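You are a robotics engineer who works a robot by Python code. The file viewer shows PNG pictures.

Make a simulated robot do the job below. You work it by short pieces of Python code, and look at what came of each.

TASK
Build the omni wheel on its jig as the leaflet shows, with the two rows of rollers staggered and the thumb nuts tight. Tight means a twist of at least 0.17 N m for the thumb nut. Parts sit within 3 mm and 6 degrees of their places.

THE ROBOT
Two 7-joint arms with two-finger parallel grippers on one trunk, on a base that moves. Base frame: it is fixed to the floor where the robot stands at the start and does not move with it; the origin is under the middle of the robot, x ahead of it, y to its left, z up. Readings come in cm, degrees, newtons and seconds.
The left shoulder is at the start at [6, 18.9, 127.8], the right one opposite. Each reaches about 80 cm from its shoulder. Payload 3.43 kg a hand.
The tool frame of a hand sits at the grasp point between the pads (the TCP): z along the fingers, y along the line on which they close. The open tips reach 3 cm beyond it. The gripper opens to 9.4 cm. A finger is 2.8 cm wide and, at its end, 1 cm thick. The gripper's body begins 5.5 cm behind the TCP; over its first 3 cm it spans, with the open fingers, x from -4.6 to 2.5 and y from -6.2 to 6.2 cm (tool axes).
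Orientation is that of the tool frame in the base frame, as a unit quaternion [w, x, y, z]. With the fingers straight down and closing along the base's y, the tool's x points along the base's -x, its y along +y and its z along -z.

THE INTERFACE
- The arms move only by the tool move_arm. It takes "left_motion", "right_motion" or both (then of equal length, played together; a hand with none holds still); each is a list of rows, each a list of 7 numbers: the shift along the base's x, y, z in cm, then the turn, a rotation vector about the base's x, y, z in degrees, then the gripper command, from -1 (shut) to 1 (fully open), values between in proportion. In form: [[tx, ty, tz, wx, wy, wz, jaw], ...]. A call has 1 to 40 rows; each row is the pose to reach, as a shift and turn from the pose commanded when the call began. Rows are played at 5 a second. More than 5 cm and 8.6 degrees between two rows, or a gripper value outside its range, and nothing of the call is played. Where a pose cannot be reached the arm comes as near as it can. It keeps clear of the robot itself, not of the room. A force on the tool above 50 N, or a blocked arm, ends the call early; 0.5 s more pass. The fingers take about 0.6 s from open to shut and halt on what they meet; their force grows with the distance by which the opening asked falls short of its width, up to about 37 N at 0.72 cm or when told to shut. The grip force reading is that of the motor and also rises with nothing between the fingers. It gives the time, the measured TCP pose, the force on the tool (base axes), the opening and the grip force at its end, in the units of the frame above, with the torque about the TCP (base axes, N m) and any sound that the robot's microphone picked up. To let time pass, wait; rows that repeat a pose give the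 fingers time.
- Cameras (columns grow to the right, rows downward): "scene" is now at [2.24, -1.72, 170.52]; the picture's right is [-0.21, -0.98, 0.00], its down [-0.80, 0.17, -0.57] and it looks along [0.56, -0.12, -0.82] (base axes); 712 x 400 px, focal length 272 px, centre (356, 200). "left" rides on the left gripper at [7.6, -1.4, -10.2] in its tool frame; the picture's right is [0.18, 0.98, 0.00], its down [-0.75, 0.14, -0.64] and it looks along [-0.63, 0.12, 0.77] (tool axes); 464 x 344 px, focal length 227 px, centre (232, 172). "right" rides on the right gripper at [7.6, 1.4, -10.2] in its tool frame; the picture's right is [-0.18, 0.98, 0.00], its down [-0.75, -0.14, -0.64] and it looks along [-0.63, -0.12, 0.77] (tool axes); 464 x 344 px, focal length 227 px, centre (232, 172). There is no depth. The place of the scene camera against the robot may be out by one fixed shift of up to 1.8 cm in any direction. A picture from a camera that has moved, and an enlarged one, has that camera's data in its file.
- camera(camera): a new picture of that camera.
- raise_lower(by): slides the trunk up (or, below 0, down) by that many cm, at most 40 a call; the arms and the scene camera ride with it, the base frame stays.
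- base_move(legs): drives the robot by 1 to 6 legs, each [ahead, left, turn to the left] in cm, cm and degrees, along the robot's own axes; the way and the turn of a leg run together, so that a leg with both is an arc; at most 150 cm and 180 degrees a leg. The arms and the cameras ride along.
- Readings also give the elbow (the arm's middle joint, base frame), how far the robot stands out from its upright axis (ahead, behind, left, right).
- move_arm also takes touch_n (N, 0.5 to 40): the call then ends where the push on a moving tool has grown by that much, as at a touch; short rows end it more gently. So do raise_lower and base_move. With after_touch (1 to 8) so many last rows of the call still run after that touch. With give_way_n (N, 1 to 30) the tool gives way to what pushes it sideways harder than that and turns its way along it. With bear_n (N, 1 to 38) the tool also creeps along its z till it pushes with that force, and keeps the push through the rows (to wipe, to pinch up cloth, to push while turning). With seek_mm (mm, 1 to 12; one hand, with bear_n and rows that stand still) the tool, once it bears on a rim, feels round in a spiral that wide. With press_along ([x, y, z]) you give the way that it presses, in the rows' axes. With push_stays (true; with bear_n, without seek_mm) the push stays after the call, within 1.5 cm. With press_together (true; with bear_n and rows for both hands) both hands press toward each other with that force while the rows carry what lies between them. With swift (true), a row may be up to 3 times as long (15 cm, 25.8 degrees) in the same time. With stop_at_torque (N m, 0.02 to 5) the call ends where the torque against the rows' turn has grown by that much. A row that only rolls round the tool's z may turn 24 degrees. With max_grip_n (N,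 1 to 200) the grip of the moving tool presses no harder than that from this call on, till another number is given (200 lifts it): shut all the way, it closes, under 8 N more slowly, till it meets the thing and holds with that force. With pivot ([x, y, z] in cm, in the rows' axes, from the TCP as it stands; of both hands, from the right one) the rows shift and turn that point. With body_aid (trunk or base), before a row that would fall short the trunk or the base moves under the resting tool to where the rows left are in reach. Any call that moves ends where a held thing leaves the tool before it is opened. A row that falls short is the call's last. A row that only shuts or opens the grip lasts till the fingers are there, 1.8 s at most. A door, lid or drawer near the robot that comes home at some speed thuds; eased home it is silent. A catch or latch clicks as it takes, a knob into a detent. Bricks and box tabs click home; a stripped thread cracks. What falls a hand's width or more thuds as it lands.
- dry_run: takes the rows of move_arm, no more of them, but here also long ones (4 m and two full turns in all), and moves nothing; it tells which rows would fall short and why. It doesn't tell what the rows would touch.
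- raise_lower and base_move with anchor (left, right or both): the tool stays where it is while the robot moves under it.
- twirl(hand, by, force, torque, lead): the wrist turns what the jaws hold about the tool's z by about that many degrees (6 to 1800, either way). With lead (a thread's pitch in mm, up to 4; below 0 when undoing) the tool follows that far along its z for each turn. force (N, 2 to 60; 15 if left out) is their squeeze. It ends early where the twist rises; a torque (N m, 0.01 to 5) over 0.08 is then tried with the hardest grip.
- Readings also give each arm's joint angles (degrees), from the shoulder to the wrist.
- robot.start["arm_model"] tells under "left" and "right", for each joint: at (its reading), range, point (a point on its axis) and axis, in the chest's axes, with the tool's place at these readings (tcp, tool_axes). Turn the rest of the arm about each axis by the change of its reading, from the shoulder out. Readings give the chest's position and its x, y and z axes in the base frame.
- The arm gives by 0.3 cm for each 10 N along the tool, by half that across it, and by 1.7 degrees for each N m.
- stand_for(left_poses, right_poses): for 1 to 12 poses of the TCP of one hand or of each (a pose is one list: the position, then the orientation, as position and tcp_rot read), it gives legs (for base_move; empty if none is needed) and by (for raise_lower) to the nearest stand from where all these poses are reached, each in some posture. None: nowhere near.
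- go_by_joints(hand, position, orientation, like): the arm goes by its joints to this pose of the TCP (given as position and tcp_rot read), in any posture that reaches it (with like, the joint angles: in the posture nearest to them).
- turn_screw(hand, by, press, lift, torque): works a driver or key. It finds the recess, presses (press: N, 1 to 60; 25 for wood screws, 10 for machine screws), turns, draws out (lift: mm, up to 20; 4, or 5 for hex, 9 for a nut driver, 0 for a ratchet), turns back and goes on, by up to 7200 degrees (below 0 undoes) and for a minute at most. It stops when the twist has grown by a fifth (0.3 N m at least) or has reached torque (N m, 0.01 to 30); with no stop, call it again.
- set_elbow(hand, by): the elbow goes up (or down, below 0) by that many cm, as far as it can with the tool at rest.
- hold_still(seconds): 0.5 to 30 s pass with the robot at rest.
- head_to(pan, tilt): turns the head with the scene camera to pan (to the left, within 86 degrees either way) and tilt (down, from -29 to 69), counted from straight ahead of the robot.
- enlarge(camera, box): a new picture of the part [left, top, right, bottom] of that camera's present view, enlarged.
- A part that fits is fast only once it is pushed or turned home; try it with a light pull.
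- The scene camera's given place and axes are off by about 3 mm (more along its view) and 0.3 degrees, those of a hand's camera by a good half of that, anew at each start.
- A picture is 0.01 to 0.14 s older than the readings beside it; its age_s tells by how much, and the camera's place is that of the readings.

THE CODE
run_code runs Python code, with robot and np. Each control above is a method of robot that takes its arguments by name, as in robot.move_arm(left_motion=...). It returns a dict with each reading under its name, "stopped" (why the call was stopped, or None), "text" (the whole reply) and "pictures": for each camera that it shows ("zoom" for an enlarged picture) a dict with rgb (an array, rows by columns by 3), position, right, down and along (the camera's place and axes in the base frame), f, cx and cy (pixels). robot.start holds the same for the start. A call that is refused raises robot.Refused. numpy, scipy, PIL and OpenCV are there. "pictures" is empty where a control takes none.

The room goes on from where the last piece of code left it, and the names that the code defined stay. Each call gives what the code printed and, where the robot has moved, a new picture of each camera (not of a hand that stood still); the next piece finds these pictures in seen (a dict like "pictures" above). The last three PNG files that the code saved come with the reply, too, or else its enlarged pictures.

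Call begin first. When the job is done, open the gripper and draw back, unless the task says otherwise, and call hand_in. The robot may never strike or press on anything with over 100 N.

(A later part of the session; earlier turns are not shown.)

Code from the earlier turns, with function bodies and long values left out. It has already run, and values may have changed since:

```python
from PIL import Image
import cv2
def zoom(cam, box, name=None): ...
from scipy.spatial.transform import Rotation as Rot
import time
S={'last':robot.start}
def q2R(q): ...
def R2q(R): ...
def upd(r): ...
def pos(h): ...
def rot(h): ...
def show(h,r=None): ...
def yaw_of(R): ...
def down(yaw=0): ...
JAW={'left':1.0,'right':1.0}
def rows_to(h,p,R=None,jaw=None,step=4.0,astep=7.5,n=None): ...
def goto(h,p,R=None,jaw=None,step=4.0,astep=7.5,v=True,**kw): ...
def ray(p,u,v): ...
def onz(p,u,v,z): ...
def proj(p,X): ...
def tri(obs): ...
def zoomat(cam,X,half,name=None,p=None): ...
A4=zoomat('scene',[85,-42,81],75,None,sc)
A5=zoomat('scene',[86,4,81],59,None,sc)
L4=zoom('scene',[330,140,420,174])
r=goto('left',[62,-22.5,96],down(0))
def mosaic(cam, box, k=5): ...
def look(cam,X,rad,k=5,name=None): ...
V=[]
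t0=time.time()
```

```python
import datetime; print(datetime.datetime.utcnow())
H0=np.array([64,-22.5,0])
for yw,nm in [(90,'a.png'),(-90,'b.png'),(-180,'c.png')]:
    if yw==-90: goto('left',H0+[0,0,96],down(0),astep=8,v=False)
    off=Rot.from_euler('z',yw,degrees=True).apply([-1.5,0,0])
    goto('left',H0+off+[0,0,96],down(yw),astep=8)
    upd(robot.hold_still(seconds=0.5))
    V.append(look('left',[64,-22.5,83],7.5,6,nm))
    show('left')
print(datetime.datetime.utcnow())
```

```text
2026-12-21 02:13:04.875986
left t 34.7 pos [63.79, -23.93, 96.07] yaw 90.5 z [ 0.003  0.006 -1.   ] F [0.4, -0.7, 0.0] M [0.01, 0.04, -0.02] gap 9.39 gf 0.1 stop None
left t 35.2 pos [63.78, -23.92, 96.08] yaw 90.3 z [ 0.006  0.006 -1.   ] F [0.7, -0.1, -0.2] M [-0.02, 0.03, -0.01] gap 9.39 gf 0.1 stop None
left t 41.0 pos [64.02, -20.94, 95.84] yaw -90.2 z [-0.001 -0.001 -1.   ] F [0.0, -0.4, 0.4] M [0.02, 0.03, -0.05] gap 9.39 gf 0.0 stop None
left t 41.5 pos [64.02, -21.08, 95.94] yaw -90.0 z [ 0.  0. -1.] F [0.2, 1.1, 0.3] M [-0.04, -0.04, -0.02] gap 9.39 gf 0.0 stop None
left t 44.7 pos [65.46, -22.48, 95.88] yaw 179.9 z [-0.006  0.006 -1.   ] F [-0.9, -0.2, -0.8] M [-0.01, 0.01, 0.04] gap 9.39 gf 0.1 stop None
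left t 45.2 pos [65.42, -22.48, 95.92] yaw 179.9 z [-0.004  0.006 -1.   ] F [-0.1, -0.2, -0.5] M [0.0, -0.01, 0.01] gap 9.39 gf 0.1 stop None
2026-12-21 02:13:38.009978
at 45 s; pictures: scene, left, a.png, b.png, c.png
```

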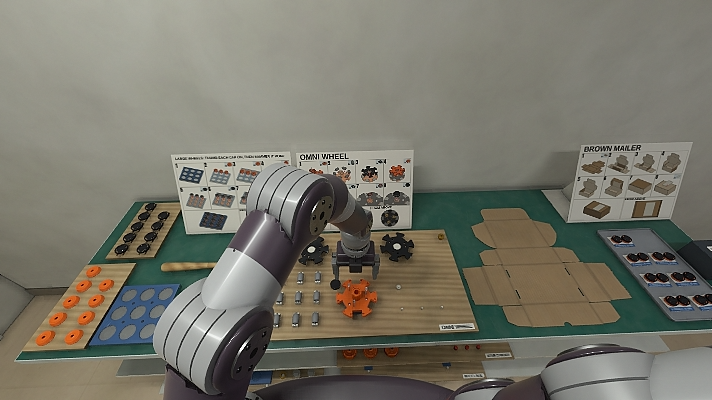

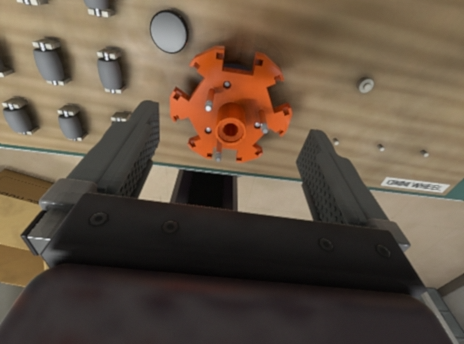

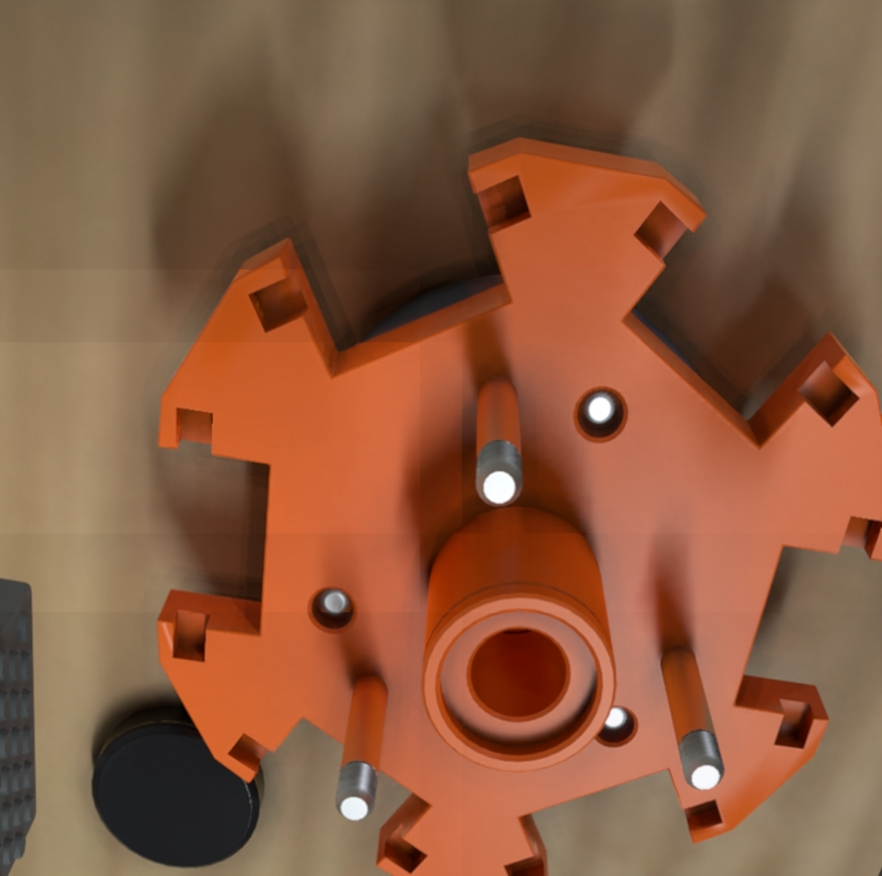

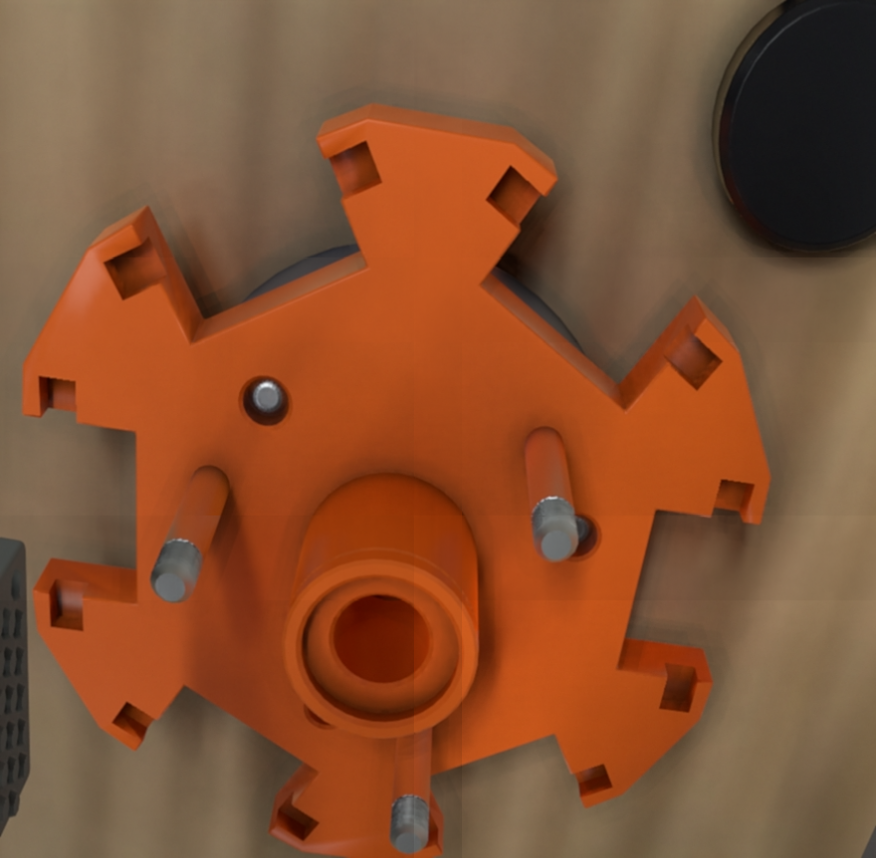

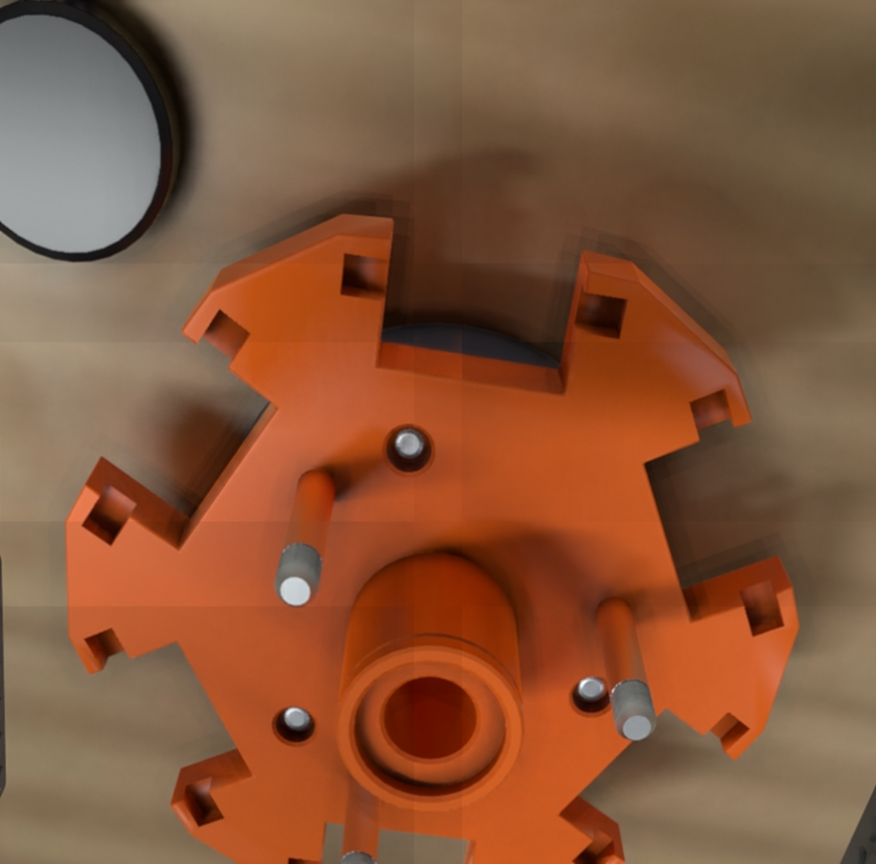

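```python
from scipy.optimize import least_squares
OB=[
 {(180,1):(402,202),(180,-1):(601,233),(120,1):(682,310),(120,-1):(733,487),(60,1):(707,581),(60,-1):(597,697),(0,1):(503,729),(0,-1):(352,710),(300,-1):(195,511),(240,1):(197,406),(240,-1):(297,248),'A':(553,397),'B':(247,625),'C':(581,750)},
 {(300,1):(333,377),(300,-1):(512,301),(240,1):(624,320),(240,-1):(759,447),(180,1):(783,546),(180,-1):(737,704),(120,1):(669,769),(120,-1):(520,817),(60,1):(431,804),(60,-1):(303,717),(0,1):(261,635),(0,-1):(269,464),'B':(499,487),'A':(706,776),'C':(354,807)},
 {(120,1):(193,342),(120,-1):(369,267),(60,1):(481,286),(60,-1):(626,409),(0,1):(654,511),(0,-1):(619,668),(300,1):(555,735),(240,1):(318,769),(240,-1):(185,685),(180,1):(137,602),(180,-1):(136,431),'A':(174,584),'C':(556,544),'B':(409,838)},
 {(0,1):(377,367),(0,-1):(563,394),(300,1):(645,463),(300,-1):(691,622),(240,1):(667,710),(240,-1):(560,815),(180,1):(474,841),(180,-1):(325,822),(120,1):(252,777),(120,-1):(178,641),(60,1):(179,549),(60,-1):(279,408),'C':(295,590),'B':(637,727)}]
def e2(a): a=np.radians(a); return np.array([np.cos(a),np.sin(a),0.])
def feat(m,k):
    cx,cy,z,th,a,w,rs,ph,hs=m
    c=np.array([cx,cy,z])
    if isinstance(k,tuple): return c+a*e2(th+k[0])+k[1]*w*e2(th+k[0]+90)
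    return c+rs*e2(th+ph+{'A':0,'B':120,'C':240}[k])+[0,0,hs]
def corr(p,mnt,dv=np.zeros(6)):
    # mnt: shift and turn of camera in the tool frame; dv: error of the tool pose reading (base)
    R=p['R']; q=dict(p)
    Rm=R*Rot.from_rotvec(mnt[3:6],degrees=True)*R.inv()
    Rv=Rot.from_rotvec(dv[3:6],degrees=True)
    o=np.array(p['position'])+R.apply(mnt[:3])
    q['position']=p['tcp']+Rv.apply(o-p['tcp'])+dv[:3]
    for k in('right','down','along'): q[k]=(Rv*Rm).apply(p[k])
    return q
def res(x):
    m=x[:9];mnt=x[9:15];out=[mnt[:3]/0.12,mnt[3:]/0.15]
    for i,(p,ob) in enumerate(zip(V,OB)):
        dv=x[15+6*i:21+6*i]; q=corr(p,mnt,dv)
        out+= [dv[:3]/0.05,dv[3:]/0.12]
        for k,uv in ob.items(): out.append((proj(q,feat(m,k))-uv)/1.5)
    return np.concatenate(out)
x0=np.r_[64,-22.5,83,0,4,1.5,2.9,165,4,np.zeros(6+6*len(V))]
s=least_squares(res,x0);x=s.x
sd=np.sqrt(np.diag(np.linalg.inv(s.jac.T@s.jac)))
np.set_printoptions(suppress=True,precision=3,linewidth=150)
print(x[:9],sd[:9]);print(x[9:15],sd[9:15]);print(x[15:].reshape(-1,6));print(np.sqrt(np.mean(s.fun**2)))
for p in V: print(p['R'].inv().apply(p['position']-p['tcp']),p['R'].inv().apply(p['along']))
```

```text
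[ 62.971 -22.464  85.108   2.028   4.052   1.394   2.995 165.043   3.694] [0.03  0.027 0.328 0.168 0.057 0.02  0.042 0.136 0.062]
[-0.007 -0.097 -0.001  0.183  0.003  0.021] [0.118 0.046 0.12  0.088 0.12  0.147]
[[ 0.035  0.003  0.044  0.037 -0.036 -0.032]
 [ 0.011  0.012 -0.055  0.028 -0.043 -0.039]
 [-0.057  0.034  0.051  0.04   0.076  0.039]
 [ 0.011 -0.048 -0.04   0.017 -0.029  0.03 ]]
0.6814793236058615
[  7.638  -1.284 -10.183] [-0.63   0.118  0.767]
[  7.37   -1.326 -10.254] [-0.631  0.116  0.767]
[  7.74  -1.4  -10.14] [-0.631  0.12   0.767]
[  7.626  -1.687 -10.241] [-0.631  0.12   0.767]
at 45 s; pictures: none, as the robot has not moved
```

```python
def res(x,sp=0.005,sr=0.01):
    m=x[:9];mnt=x[9:15];out=[mnt[:3]/0.12,mnt[3:]/0.15]
    for i,(p,ob) in enumerate(zip(V,OB)):
        dv=x[15+6*i:21+6*i]; q=corr(p,mnt,dv)
        out+= [dv[:3]/sp,dv[3:]/sr]
        for k,uv in ob.items(): out.append((proj(q,feat(m,k))-uv)/1.5)
    return np.concatenate(out)
s=least_squares(res,x0);x=s.x
print(x[:9]);print(x[9:15]);print(x[15:].reshape(-1,6));print(np.sqrt(np.mean(s.fun**2)))
for i in range(5):
    upd(robot.hold_still(seconds=0.5)); p=robot.camera(camera='left')['pictures']['left']
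    print(pos('left'),S['last']['left_tcp_rot'],p['position'],p['along'],S['last']['left_joint angles'],S['last']['chest position'])
def rel(h,d=(0,0,0),w=(0,0,0),jaw=None,n=None,hold=0,v=True,**kw):
    d=np.array(d,float);w=np.array(w,float)
    if jaw is not None: JAW[h]=jaw
    if n is None: n=int(max(1,np.ceil(np.linalg.norm(d)/4),np.ceil(np.linalg.norm(w)/8)))
    rows=[[*map(float,d*k/n),*map(float,w*k/n),float(JAW[h])] for k in list(range(1,n+1))+[n]*hold]
    r=upd(robot.move_arm(**{h+'_motion':rows},**kw))
    if v: show(h)
    return r
for i in range(5):
    rel('left',[0,0,0.2 if i%2==0 else -0.2],hold=2,v=False); p=robot.camera(camera='left')['pictures']['left']
    print(pos('left'),S['last']['left_tcp_rot'],p['position'],p['along'],S['last']['chest position'])
```

```text
[ 62.933 -22.469  84.437   2.139   4.184   1.441   3.088 165.094   3.83 ]
[ 0.236 -0.168 -0.055  0.199  0.146 -0.097]
[[ 0.016  0.008  0.007  0.007 -0.012 -0.001]
 [ 0.     0.001 -0.002  0.001 -0.001 -0.001]
 [-0.025  0.008 -0.002  0.006  0.019 -0.001]
 [ 0.009 -0.017 -0.004 -0.013 -0.008  0.003]]
1.2902437089156527
[ 65.43 -22.48  95.91] [-0.003, 1.0, -0.001, -0.002] [ 73.09 -20.88 106.13] [-0.634 -0.115 -0.765] [-27.6, 34.1, 20.6, 93.4, 0.1, 32.1, -152.3] [23.15, -22.03, 118.06]
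[ 65.43 -22.49  95.91] [-0.003, 1.0, 0.0, -0.002] [ 73.1  -20.88 106.13] [-0.634 -0.115 -0.765] [-27.6, 34.1, 20.6, 93.4, 0.1, 32.1, -152.3] [23.16, -22.03, 118.06]
[ 65.43 -22.49  95.91] [-0.003, 1.0, -0.001, -0.002] [ 73.1  -20.88 106.13] [-0.634 -0.115 -0.765] [-27.6, 34.1, 20.6, 93.4, 0.1, 32.1, -152.3] [23.16, -22.03, 118.06]
[ 65.43 -22.49  95.91] [-0.003, 1.0, 0.0, -0.002] [ 73.1  -20.88 106.13] [-0.634 -0.115 -0.765] [-27.6, 34.1, 20.6, 93.4, 0.1, 32.1, -152.3] [23.16, -22.03, 118.06]
[ 65.43 -22.49  95.91] [-0.003, 1.0, 0.0, -0.002] [ 73.1  -20.88 106.13] [-0.634 -0.115 -0.765] [-27.6, 34.1, 20.6, 93.4, 0.1, 32.1, -152.3] [23.16, -22.03, 118.06]
[ 65.55 -22.39  96.29] [-0.003, 1.0, 0.0, -0.002] [ 73.26 -20.98 106.38] [-0.635 -0.116 -0.764] [23.15, -22.03, 118.06]
[ 65.42 -22.32  95.93] [-0.003, 1.0, 0.0, -0.002] [ 73.14 -20.94 106.35] [-0.634 -0.113 -0.765] [23.16, -22.03, 118.06]
[ 65.33 -22.35  96.24] [-0.003, 1.0, -0.001, -0.002] [ 73.04 -20.88 106.38] [-0.635 -0.115 -0.764] [23.15, -22.02, 118.06]
[ 65.46 -22.54  96.06] [-0.003, 1.0, 0.0, -0.002] [ 73.3  -21.01 106.24] [-0.635 -0.113 -0.764] [23.15, -22.03, 118.06]
[ 65.42 -22.4   96.12] [-0.002, 1.0, 0.0, -0.002] [ 73.19 -20.94 106.45] [-0.633 -0.114 -0.765] [23.15, -22.02, 118.06]
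at 51 s; pictures: scene
```

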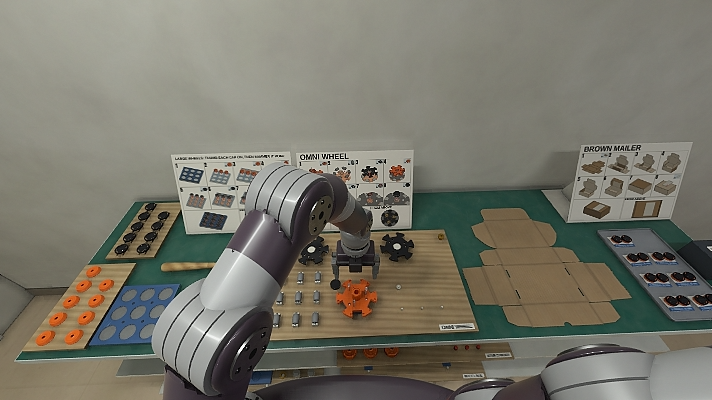

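```python
s=least_squares(lambda x:res(x,0.08,0.1),x0);x=s.x;print(x[:15])
HM=x[:9].copy(); MNT={'left':x[9:15].copy()}
VC=[corr(p,x[9:15],x[15+6*i:21+6*i]) for i,p in enumerate(V)]
def ortho(p,c,half,th=0,ppc=70,name=None,grid=1.0,hy=None):
    # picture: right = direction th-90, up = direction th
    hy=hy or half
    nx=int(2*half*ppc); ny=int(2*hy*ppc)
    a=(np.arange(nx)+0.5)/ppc-half; b=hy-(np.arange(ny)+0.5)/ppc
    X=np.array(c,float)+a[None,:,None]*e2(th-90)+b[:,None,None]*e2(th)
    uv=(proj(p,X)-0.5).astype(np.float32)
    im=cv2.remap(p['rgb'],uv[...,0],uv[...,1],cv2.INTER_CUBIC)
    if grid:
        im=im.copy()
        for g in np.arange(-int(half/grid),int(half/grid)+1)*grid:
            for h_ in np.arange(-int(hy/grid),int(hy/grid)+1)*grid:
                cv2.drawMarker(im,(int((g+half)*ppc),int((hy-h_)*ppc)),(0,255,255) if (g==0 or h_==0) else (0,255,0),cv2.MARKER_CROSS,5,1)
    if name: Image.fromarray(im).save(name)
    return im
_=ortho(VC[0],HM[:3],7,HM[3],70,'a.png')
_=ortho(VC[0],HM[:3]+5*e2(HM[3]+180),3.5,HM[3]+180,150,'b.png',0.5,hy=1.8)
```

```text
[ 62.973 -22.466  85.126   2.027   4.048   1.393   2.993 165.041   3.691  -0.012  -0.091  -0.      0.184  -0.004   0.021]
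at 51 s; pictures: a.png, b.png
```

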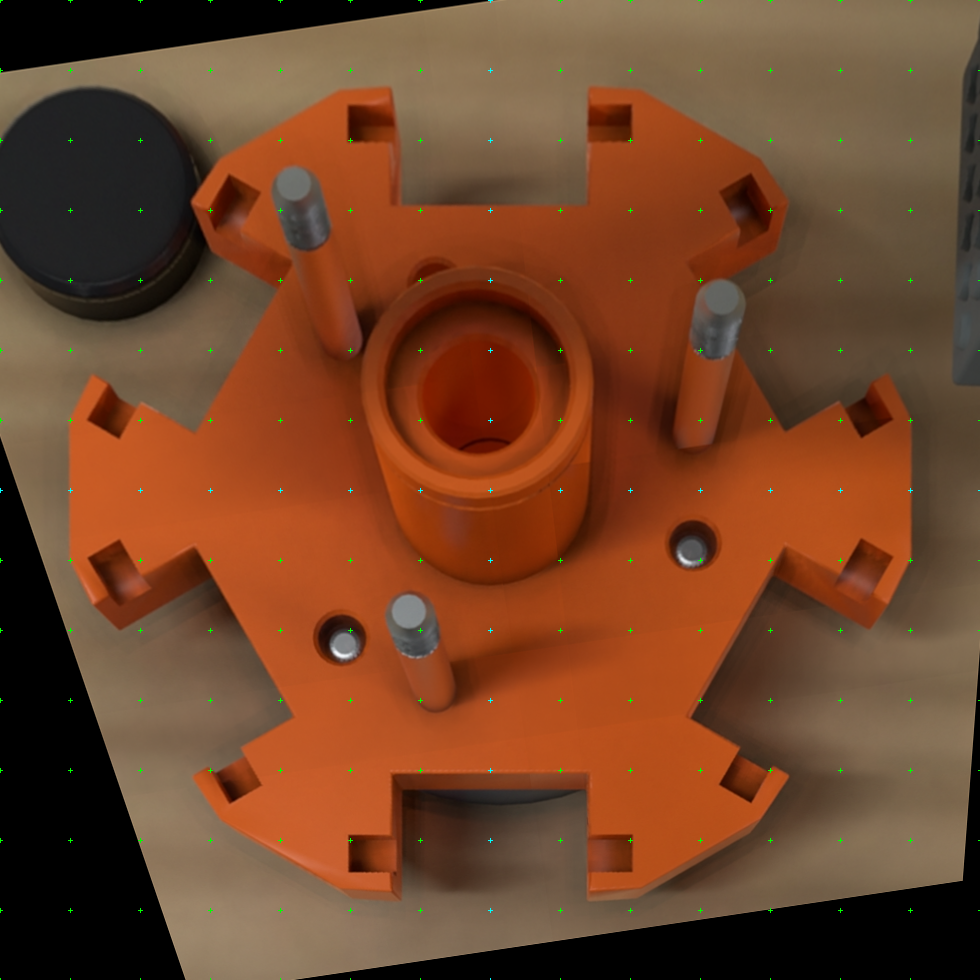

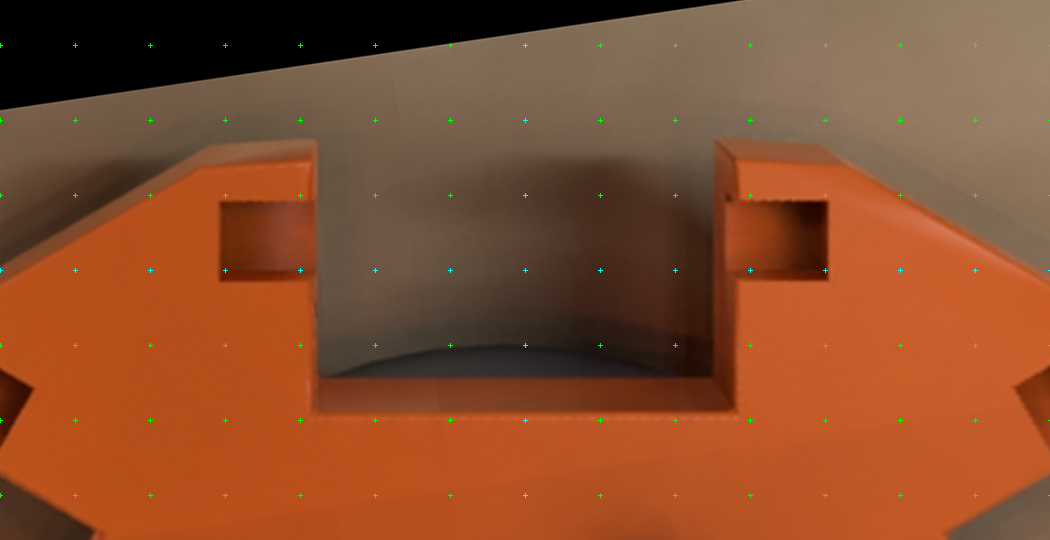

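```python
goto('left',[62,-40,100],down(-90),astep=8); 
goto('left',[62,-30,100],down(0),astep=8);
Fm=mosaic('left',[60,85,390,235],4); Image.fromarray(Fm['rgb']).save('a.png')
# camera in the tool frame (nominal)
def toolcam(p,h):
    s=-1 if h=='left' else 1
    al=np.array([-0.631,-s*0.118,0.767]); al/=np.linalg.norm(al)
    rt=np.array([-s*0.183,0.983,0.0]); rt-=al*(rt@al); rt/=np.linalg.norm(rt)
    q=dict(p); q.update(position=np.array([7.6,s*1.4,-10.2]),along=al,right=rt,down=np.cross(al,rt)); return q
q=toolcam(Fm,'left')
def plane_img(p,o,ax,ay,ra,rb,ppc=100,grid=0.5):
    a=np.arange(ra[0],ra[1],1/ppc)+0.5/ppc; b=np.arange(rb[0],rb[1],1/ppc)+0.5/ppc
    X=np.array(o,float)+a[None,:,None]*np.array(ax)+b[:,None,None]*np.array(ay)
    uv=(proj(p,X)-0.5).astype(np.float32)
    im=cv2.remap(p['rgb'],uv[...,0],uv[...,1],cv2.INTER_CUBIC).copy()
    if grid:
      for g in np.arange(np.ceil(ra[0]/grid),ra[1]/grid)*grid:
        for h_ in np.arange(np.ceil(rb[0]/grid),rb[1]/grid)*grid:
            cv2.drawMarker(im,(int((g-ra[0])*ppc),int((h_-rb[0])*ppc)),(0,255,255) if (g==0 or h_==0) else (0,255,0),cv2.MARKER_CROSS,5,1)
    return im
ims=[plane_img(q,[0,y,0],[1,0,0],[0,0,1],(-2.5,2.5),(-4.5,4)) for y in(-4.695,4.695)]
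Image.fromarray(np.hstack(ims)).save('b.png')
print(Fm['R'].inv().apply(Fm['right']),Fm['R'].inv().apply(Fm['along']))
```

```text
left t 54.2 pos [61.95, -40.1, 100.04] yaw -89.8 z [ 0.001 -0.001 -1.   ] F [-0.1, 0.6, 0.1] M [-0.02, 0.01, -0.02] gap 9.39 gf 0.0 stop None
left t 57.1 pos [62.04, -29.78, 99.95] yaw -0.2 z [-0.002  0.004 -1.   ] F [0.0, 0.2, 0.5] M [0.0, 0.03, -0.03] gap 9.39 gf 0.1 stop None
[0.184 0.983 0.002] [-0.632  0.117  0.766]
at 57 s; pictures: scene, left, a.png, b.png
```

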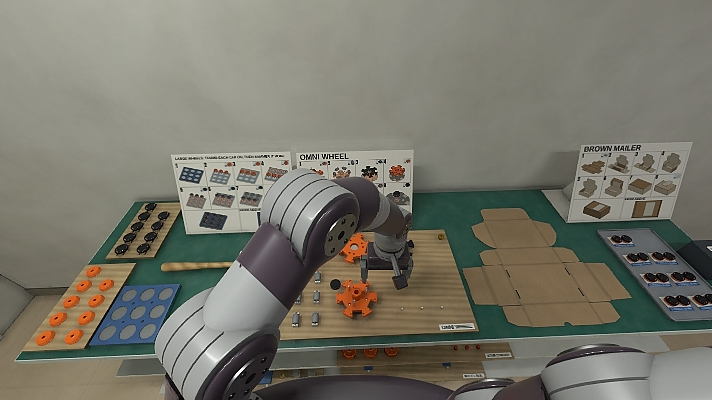

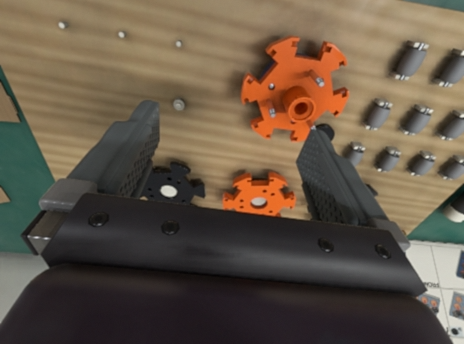

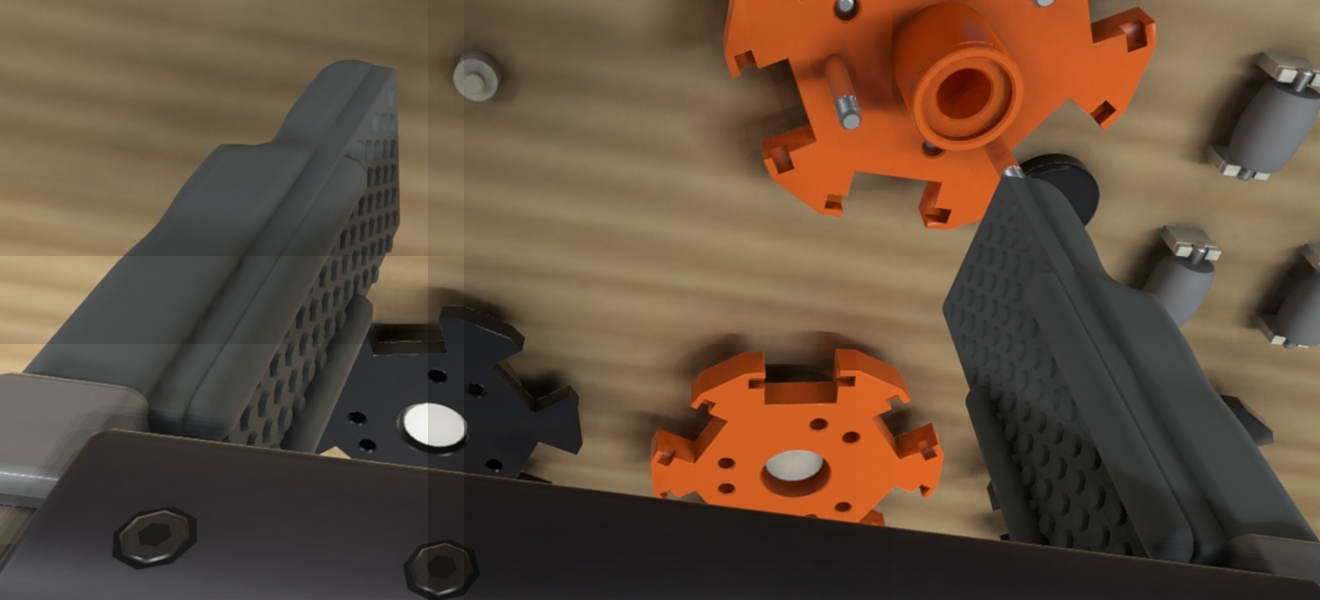

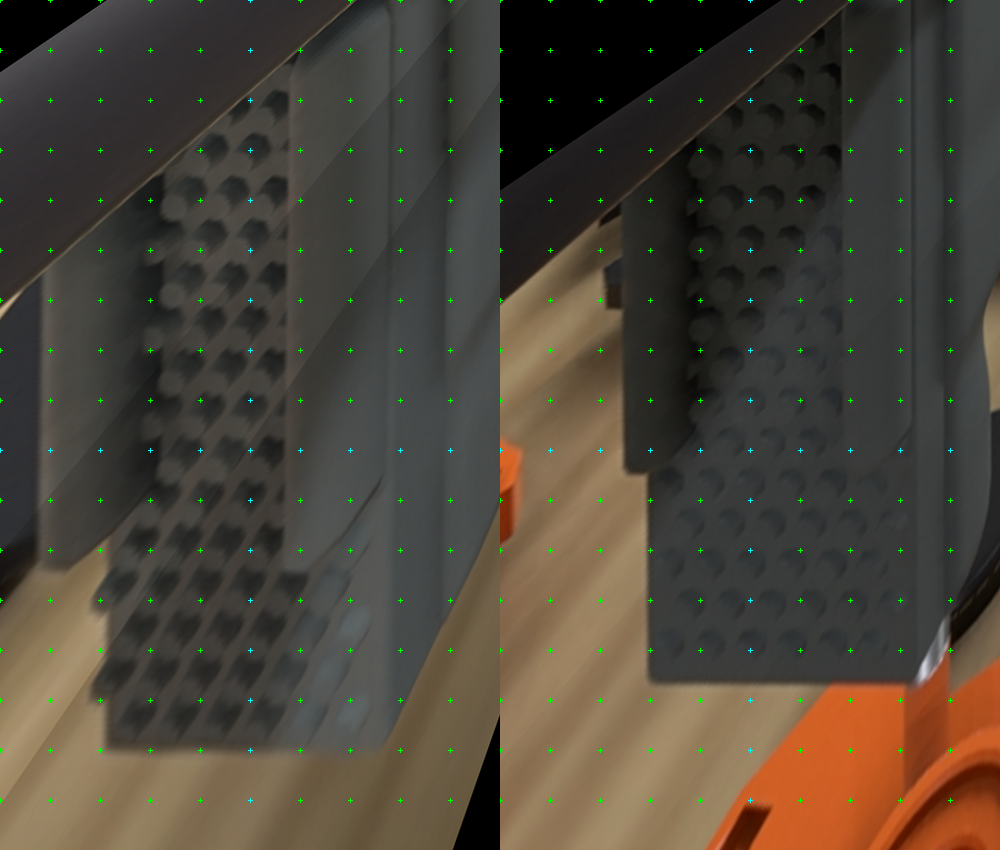

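```python
q=toolcam(Fm,'left'); q['position']=np.array([7.6,-1.53,-10.2])
Image.fromarray(plane_img(q,[1.4,0,0],[0,1,0],[0,0,1],(-8.5,8.5),(-5,4),ppc=70)).save('a.png')
rel('left',jaw=-0.55,hold=4)
Fm2=mosaic('left',[150,85,320,235],5)
q2=toolcam(Fm2,'left'); q2['position']=np.array([7.6,-1.53,-10.2])
Image.fromarray(plane_img(q2,[1.4,0,0],[0,1,0],[0,0,1],(-4.5,4.5),(-5,4),ppc=90)).save('b.png')
Image.fromarray(Fm2['rgb']).save('c.png')
```

```text
left t 58.6 pos [61.96, -29.89, 100.16] yaw -0.1 z [-0.004  0.004 -1.   ] F [-0.6, 0.7, -0.5] M [0.0, -0.01, -0.02] gap 2.1 gf 0.1 stop None
at 59 s; pictures: scene, left, a.png, b.png, c.png
```

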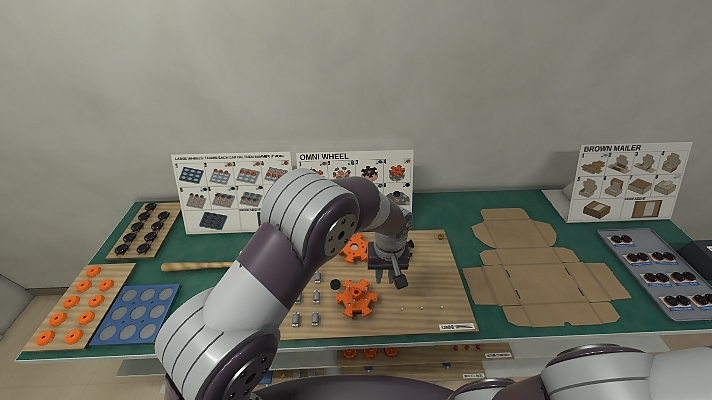

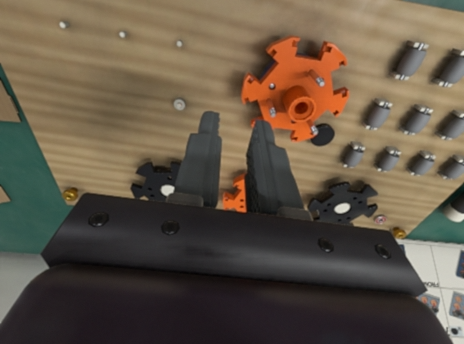

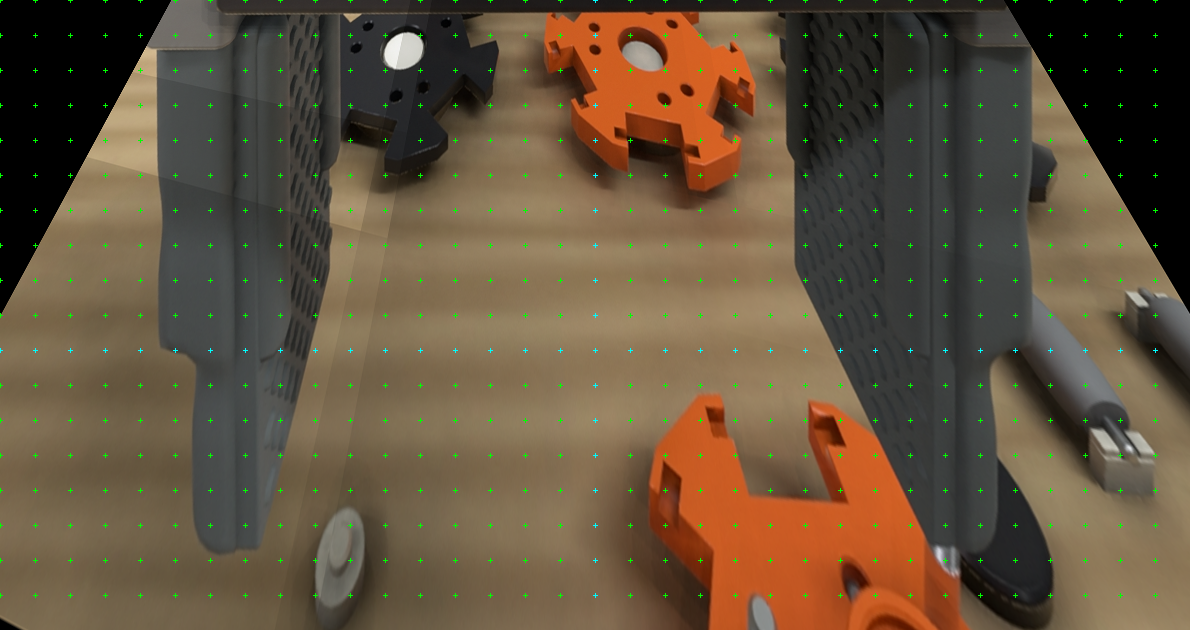

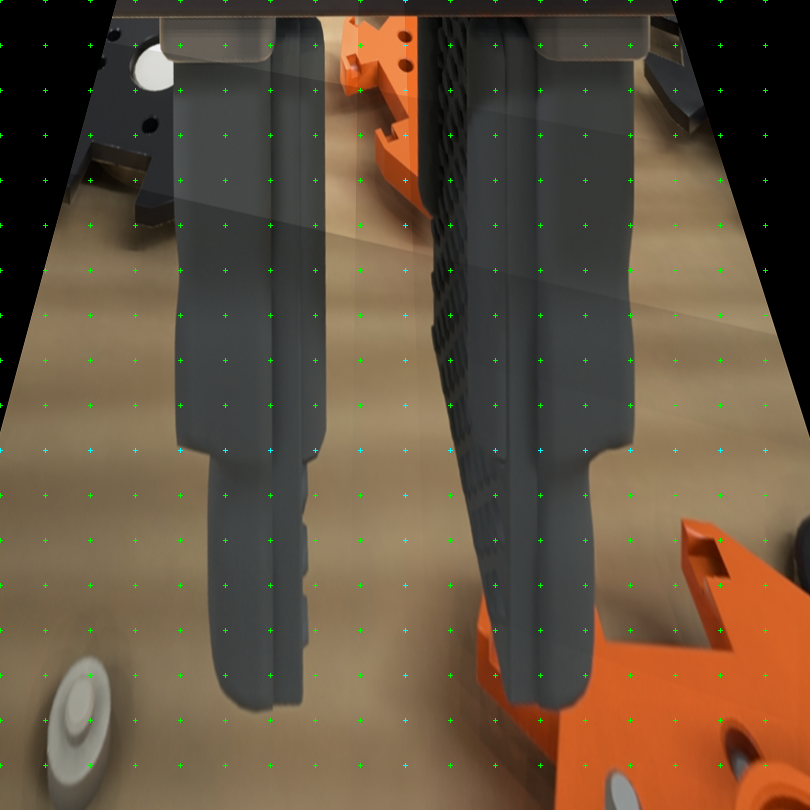

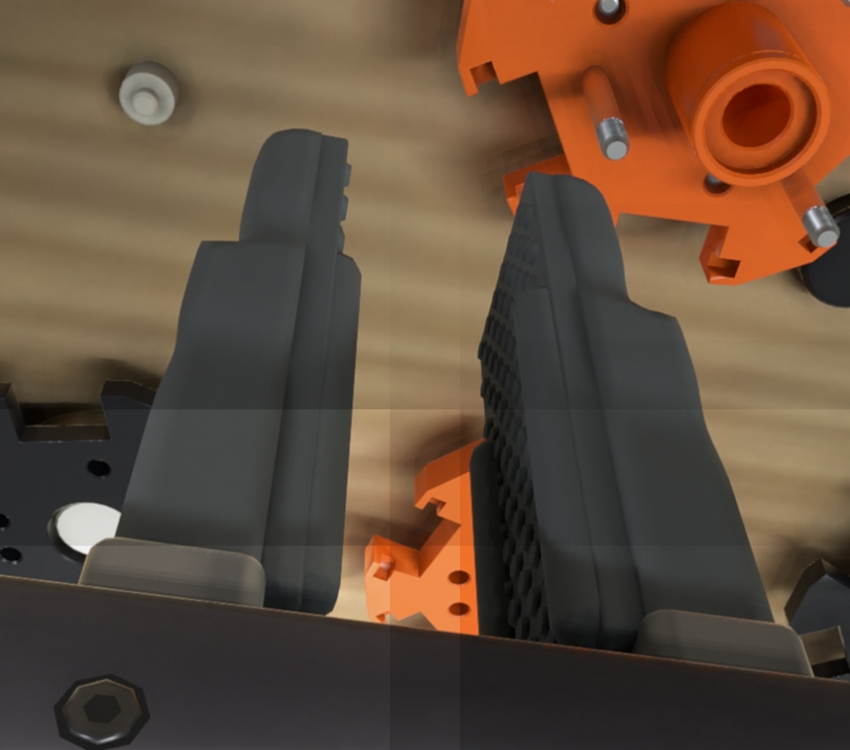

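```python
AM=robot.start['arm_model']
def fk(h,qd,chest=None,full=False):
    m=AM[h]; R=np.eye(3); t=np.zeros(3); pts=[]
    for i in range(7):
        ax=np.array(m['axis'][i]); ax=ax/np.linalg.norm(ax); p=np.array(m['point'][i])
        pts.append(R@p+t)
        Ri=Rot.from_rotvec(ax*np.radians(qd[i]-m['at'][i])).as_matrix()
        t=R@(p-Ri@p)+t; R=R@Ri
    P_=R@np.array(m['tcp'])+t; Rt=R@np.array(m['tool_axes']).T
    cp,cR=chest or (np.array(S['last']['chest position']),np.array(S['last']['chest axes']).T)
    if full: return [cp+cR@p for p in pts]
    return cp+cR@P_, cR@Rt
print(fk('left',S['last']['left_joint angles']),pos('left'),rot('left').as_matrix())
def ik(h,p,R,chest=None,q0=None,marg=3):
    rg=np.array(AM[h]['range'],float); lo=rg[:,0]+marg; hi=rg[:,1]-marg
    Rm=R.as_matrix(); best=None
    seeds=[q0] if q0 is not None else [[0,30,25,85,j5,35,j7] for j5 in(0,) for j7 in(-110,0,110)]
    for sd in seeds:
        def f(q):
            P_,Rt=fk(h,q,chest)
            return np.r_[P_-p,Rot.from_matrix(Rt@Rm.T).as_rotvec()*30]
        s=least_squares(f,np.clip(sd,lo+.1,hi-.1),bounds=(lo,hi),max_nfev=60)
        e=np.linalg.norm(s.fun)
        if best is None or e<best[0]-0.01: best=(e,s.x)
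        if e<0.02: break
    return best
def chest_at(x,y,hd,z): return (np.array([x,y,z],float),Rot.from_euler('z',hd,degrees=True).as_matrix())
def place_R(ang,lean,side):
    # ang: outward direction of the notch; side=+1: tool y points outward
    return Rot.from_rotvec(e2(ang+90)*lean,degrees=True)*down(ang-90*side)
HC=HM[:3].copy(); TH=HM[3]
for ang in range(0,360,30):
    out=[]
    for h in('left','right'):
        for cz in (118,128):
            best=-1
            for lean in(35,30,25,20,10,0):
                R=place_R(TH+ang,lean,1); p=HC+5.2*e2(TH+ang)+[0,0,0 if ang%60==0 else 1.6]-2.75*R.apply([0,0,1])
                e,q_=ik(h,p,R,chest_at(23.1,-22,-0.3,cz))
                if e<0.05: best=lean;break
            out.append((h,cz,best))
    print(ang,out)
```

```text
(array([ 61.874, -30.004, 100.203]), array([[-1.   ,  0.003, -0.002],
       [ 0.003,  1.   ,  0.004],
       [ 0.002,  0.004, -1.   ]])) [ 61.96 -29.89 100.16] [[-1.     0.002 -0.004]
 [ 0.002  1.     0.004]
 [ 0.004  0.004 -1.   ]]
0 [('left', 118, 10), ('left', 128, 10), ('right', 118, 10), ('right', 128, 10)]
30 [('left', 118, 20), ('left', 128, 25), ('right', 118, 10), ('right', 128, 10)]
60 [('left', 118, 35), ('left', 128, 35), ('right', 118, 10), ('right', 128, 10)]
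90 [('left', 118, 35), ('left', 128, 35), ('right', 118, 35), ('right', 128, 35)]
120 [('left', 118, 35), ('left', 128, 35), ('right', 118, 35), ('right', 128, 35)]
150 [('left', 118, 35), ('left', 128, 35), ('right', 118, 35), ('right', 128, 35)]
180 [('left', 118, 35), ('left', 128, 35), ('right', 118, 35), ('right', 128, 35)]
210 [('left', 118, 35), ('left', 128, 35), ('right', 118, 35), ('right', 128, 35)]
240 [('left', 118, 35), ('left', 128, 35), ('right', 118, 35), ('right', 128, 35)]
270 [('left', 118, 35), ('left', 128, 35), ('right', 118, 35), ('right', 128, 35)]
300 [('left', 118, 10), ('left', 128, 10), ('right', 118, 35), ('right', 128, 35)]
330 [('left', 118, 10), ('left', 128, 10), ('right', 118, 35), ('right', 128, 35)]
at 59 s; pictures: none, as the robot has not moved
```

```python
from scipy.ndimage import map_coordinates, gaussian_filter
G=dict(a=4.05,w=1.41,tip=5.72,tw=2.12,p0=4.93,p1=5.46,pw=2.03)
def outline(g=G):
    pts=[]
    for k in range(6):
        u=e2(60*k);v=e2(60*k+90)
        pts+=[g['tip']*u-g['tw']*v,g['tip']*u-g['w']*v,g['a']*u-g['w']*v,g['a']*u+g['w']*v,g['tip']*u+g['w']*v,g['tip']*u+g['tw']*v]
    return np.array(pts)
def plate_samples(cam_local,thick,pockets=True,holes=(),g=G,ds=0.2,bottom=True,center=None):
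    # points and tangents in the plate frame (top face z=0)
    O=outline(g);Pp=[];Tt=[]
    def seg(A,B,skip=None):
        L=np.linalg.norm(B-A);n=max(2,int(round(L/ds)))
        for t in (np.arange(n)+0.5)/n*0.84+0.08:
            X=A+(B-A)*t
            if skip is not None and skip(X): continue
            Pp.append(X);Tt.append((B-A)/L)
    for i in range(len(O)):
        A,B=O[i],O[(i+1)%len(O)];k=i//6;u=e2(60*k)
        sk=(lambda X:g['p0']-0.05<X@u<g['p1']+0.05) if pockets and i%6 in(1,3) else None
        seg(A,B,sk)
        nrm=np.cross(B-A,[0,0,1]);nrm/=np.linalg.norm(nrm)
        d=cam_local-(A+B)/2
        if bottom and nrm@d/np.linalg.norm(d)>0.1: seg(A-[0,0,thick],B-[0,0,thick])
    if pockets:
        for k in range(6):
            u=e2(60*k);v=e2(60*k+90)
            for s_ in(1,-1):
                c=[g['p0']*u+s_*g['w']*v,g['p0']*u+s_*g['pw']*v,g['p1']*u+s_*g['pw']*v,g['p1']*u+s_*g['w']*v]
                for j in range(3): seg(c[j],c[j+1])
    for (c,r_) in holes:
        for a in np.arange(0,360,360/max(10,int(r_*25))): Pp.append(c+r_*e2(a));Tt.append(e2(a+90))
    return np.array(Pp),np.array(Tt)
def prep(p,sig=1.2):
    if 'sm' not in p:
        im=np.sqrt(p['rgb'].astype(np.float32)+4)
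        p['sm']=np.stack([cv2.GaussianBlur(im[...,c],(0,0),sig) for c in range(3)],-1)
        p['gx']=np.gradient(p['sm'],axis=1);p['gy']=np.gradient(p['sm'],axis=0)
    return p
def gnorm(p,uv,n):
    sh=uv.shape[:-1]; u=(uv[...,0]-0.5).astype(np.float32).reshape(sh[0],-1); v=(uv[...,1]-0.5).astype(np.float32).reshape(sh[0],-1)
    gx=cv2.remap(p['gx'],u,v,cv2.INTER_LINEAR);gy=cv2.remap(p['gy'],u,v,cv2.INTER_LINEAR)
    g=gx*n[:,None,0,None]+gy*n[:,None,1,None]; t=-gx*n[:,None,1,None]+gy*n[:,None,0,None]
    return np.maximum(np.linalg.norm(g,axis=-1)-np.linalg.norm(t,axis=-1),0)
def edge_fit(p,fun,x0,sig,coarse=25,wins=(8,5,3,3),thr=0.06,mask=None):
    # fun(x)->(uv, uv of a point a little along the tangent)
    prep(p);x=np.array(x0,float);sig=np.array(sig,float)
    def nrm(x):
        uv,uv2=fun(x);t=uv2-uv;t/=np.linalg.norm(t,axis=1)[:,None];return uv,np.stack([-t[:,1],t[:,0]],1)
    uv,n=nrm(x);sh=np.zeros(2)
    if coarse:
        g=np.arange(-coarse,coarse+1,1.5);D=np.array([(a,b) for a in g for b in g])
        sc_=np.sqrt(np.minimum(gnorm(p,uv[:,None,:]+D[None],n),0.6)).sum(0); sh=D[np.argmax(sc_)]
    for w in wins:
        uv,n=nrm(x);uv=uv+sh;sh=np.zeros(2)
        o=np.arange(-w,w+0.01,0.25);g=gnorm(p,uv[:,None,:]+o[None,:,None]*n[:,None,:],n)
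        gw=g*np.exp(-0.5*(o/(w*1.0))**2)[None];j=gw.argmax(1);gm=g[np.arange(len(j)),j]
        ok=(gm>thr)&(j>0)&(j<len(o)-1)
        if mask is not None: ok&=mask(uv)
        tgt=uv+o[j][:,None]*n;wt=np.sqrt(np.minimum(gm/0.25,1))*ok
        def f(y): return np.r_[((fun(y)[0]-tgt)*n).sum(1)*wt/2.0,(y-x0)/sig]
        s=least_squares(f,x,loss='soft_l1',f_scale=0.7);x=s.x
    r_=((fun(x)[0]-tgt)*n).sum(1)
    return x,dict(n=int(ok.sum()),N=len(ok),inl=int((ok&(abs(r_)<1.5)).sum()),med=float(np.median(abs(r_[ok]))),uv=fun(x)[0],ok=ok&(abs(r_)<1.5),tgt=tgt,nrm=n,wt=wt)
def movecam(p,dv):
    q={k:p[k] for k in p}; Rv=Rot.from_rotvec(dv[3:6],degrees=True)
    q['position']=np.array(p['position'])+dv[:3]
    for k in('right','down','along'): q[k]=Rv.apply(p[k])
    return q
def overlay(p,info,name,extra=None,scale=1):
    im=p['rgb'].copy()
    for uv,ok in zip(info['uv'],info['ok']): cv2.circle(im,(int(uv[0]),int(uv[1])),1,(0,255,0) if ok else (0,128,255),-1)
    if extra is not None:
        for uv in extra: cv2.circle(im,(int(uv[0]),int(uv[1])),1,(255,0,255),-1)
    Image.fromarray(im).save(name)
def pnp_plate(p,c,th,thick=1.2,pockets=True,holes=(),coarse=25,sig=(.15,.15,.15,.15,.15,.15),mask=None,bottom=True):
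    # camera pose from a plate whose place is taken as known
    Rz=Rot.from_euler('z',th,degrees=True)
    Pp,Tt=plate_samples(Rz.inv().apply(np.array(p['position'])-c),thick,pockets,holes,bottom=bottom)
    X=Rz.apply(Pp)+c;X2=X+0.02*Rz.apply(Tt)
    prep(p)
    def fun(x): q=movecam(p,x);return proj(q,X),proj(q,X2)
    x,info=edge_fit(p,fun,np.zeros(6),sig,coarse,mask=mask)
    return movecam(p,x),x,info
FIT=[]
for i,p in enumerate(V):
    q,x_,info=pnp_plate(corr(p,MNT['left']),HC,TH); FIT.append((q,info))
    print(x_,info['n'],info['N'],info['inl'],info['med'])
    if i<2: overlay(p,info,'ab'[i]+'.png')
```

```text
[ 0.045 -0.02   0.022  0.102  0.012 -0.091] 396 410 388 0.32432247359111044
[ 0.036 -0.029 -0.072  0.094  0.056 -0.011] 401 442 388 0.49828866210846134
[-0.034  0.048  0.047  0.004  0.07  -0.07 ] 418 442 407 0.2548105524978763
[ 0.067 -0.029 -0.034 -0.044  0.109 -0.024] 362 428 351 0.49953633167835354
at 59 s; pictures: a.png, b.png
```

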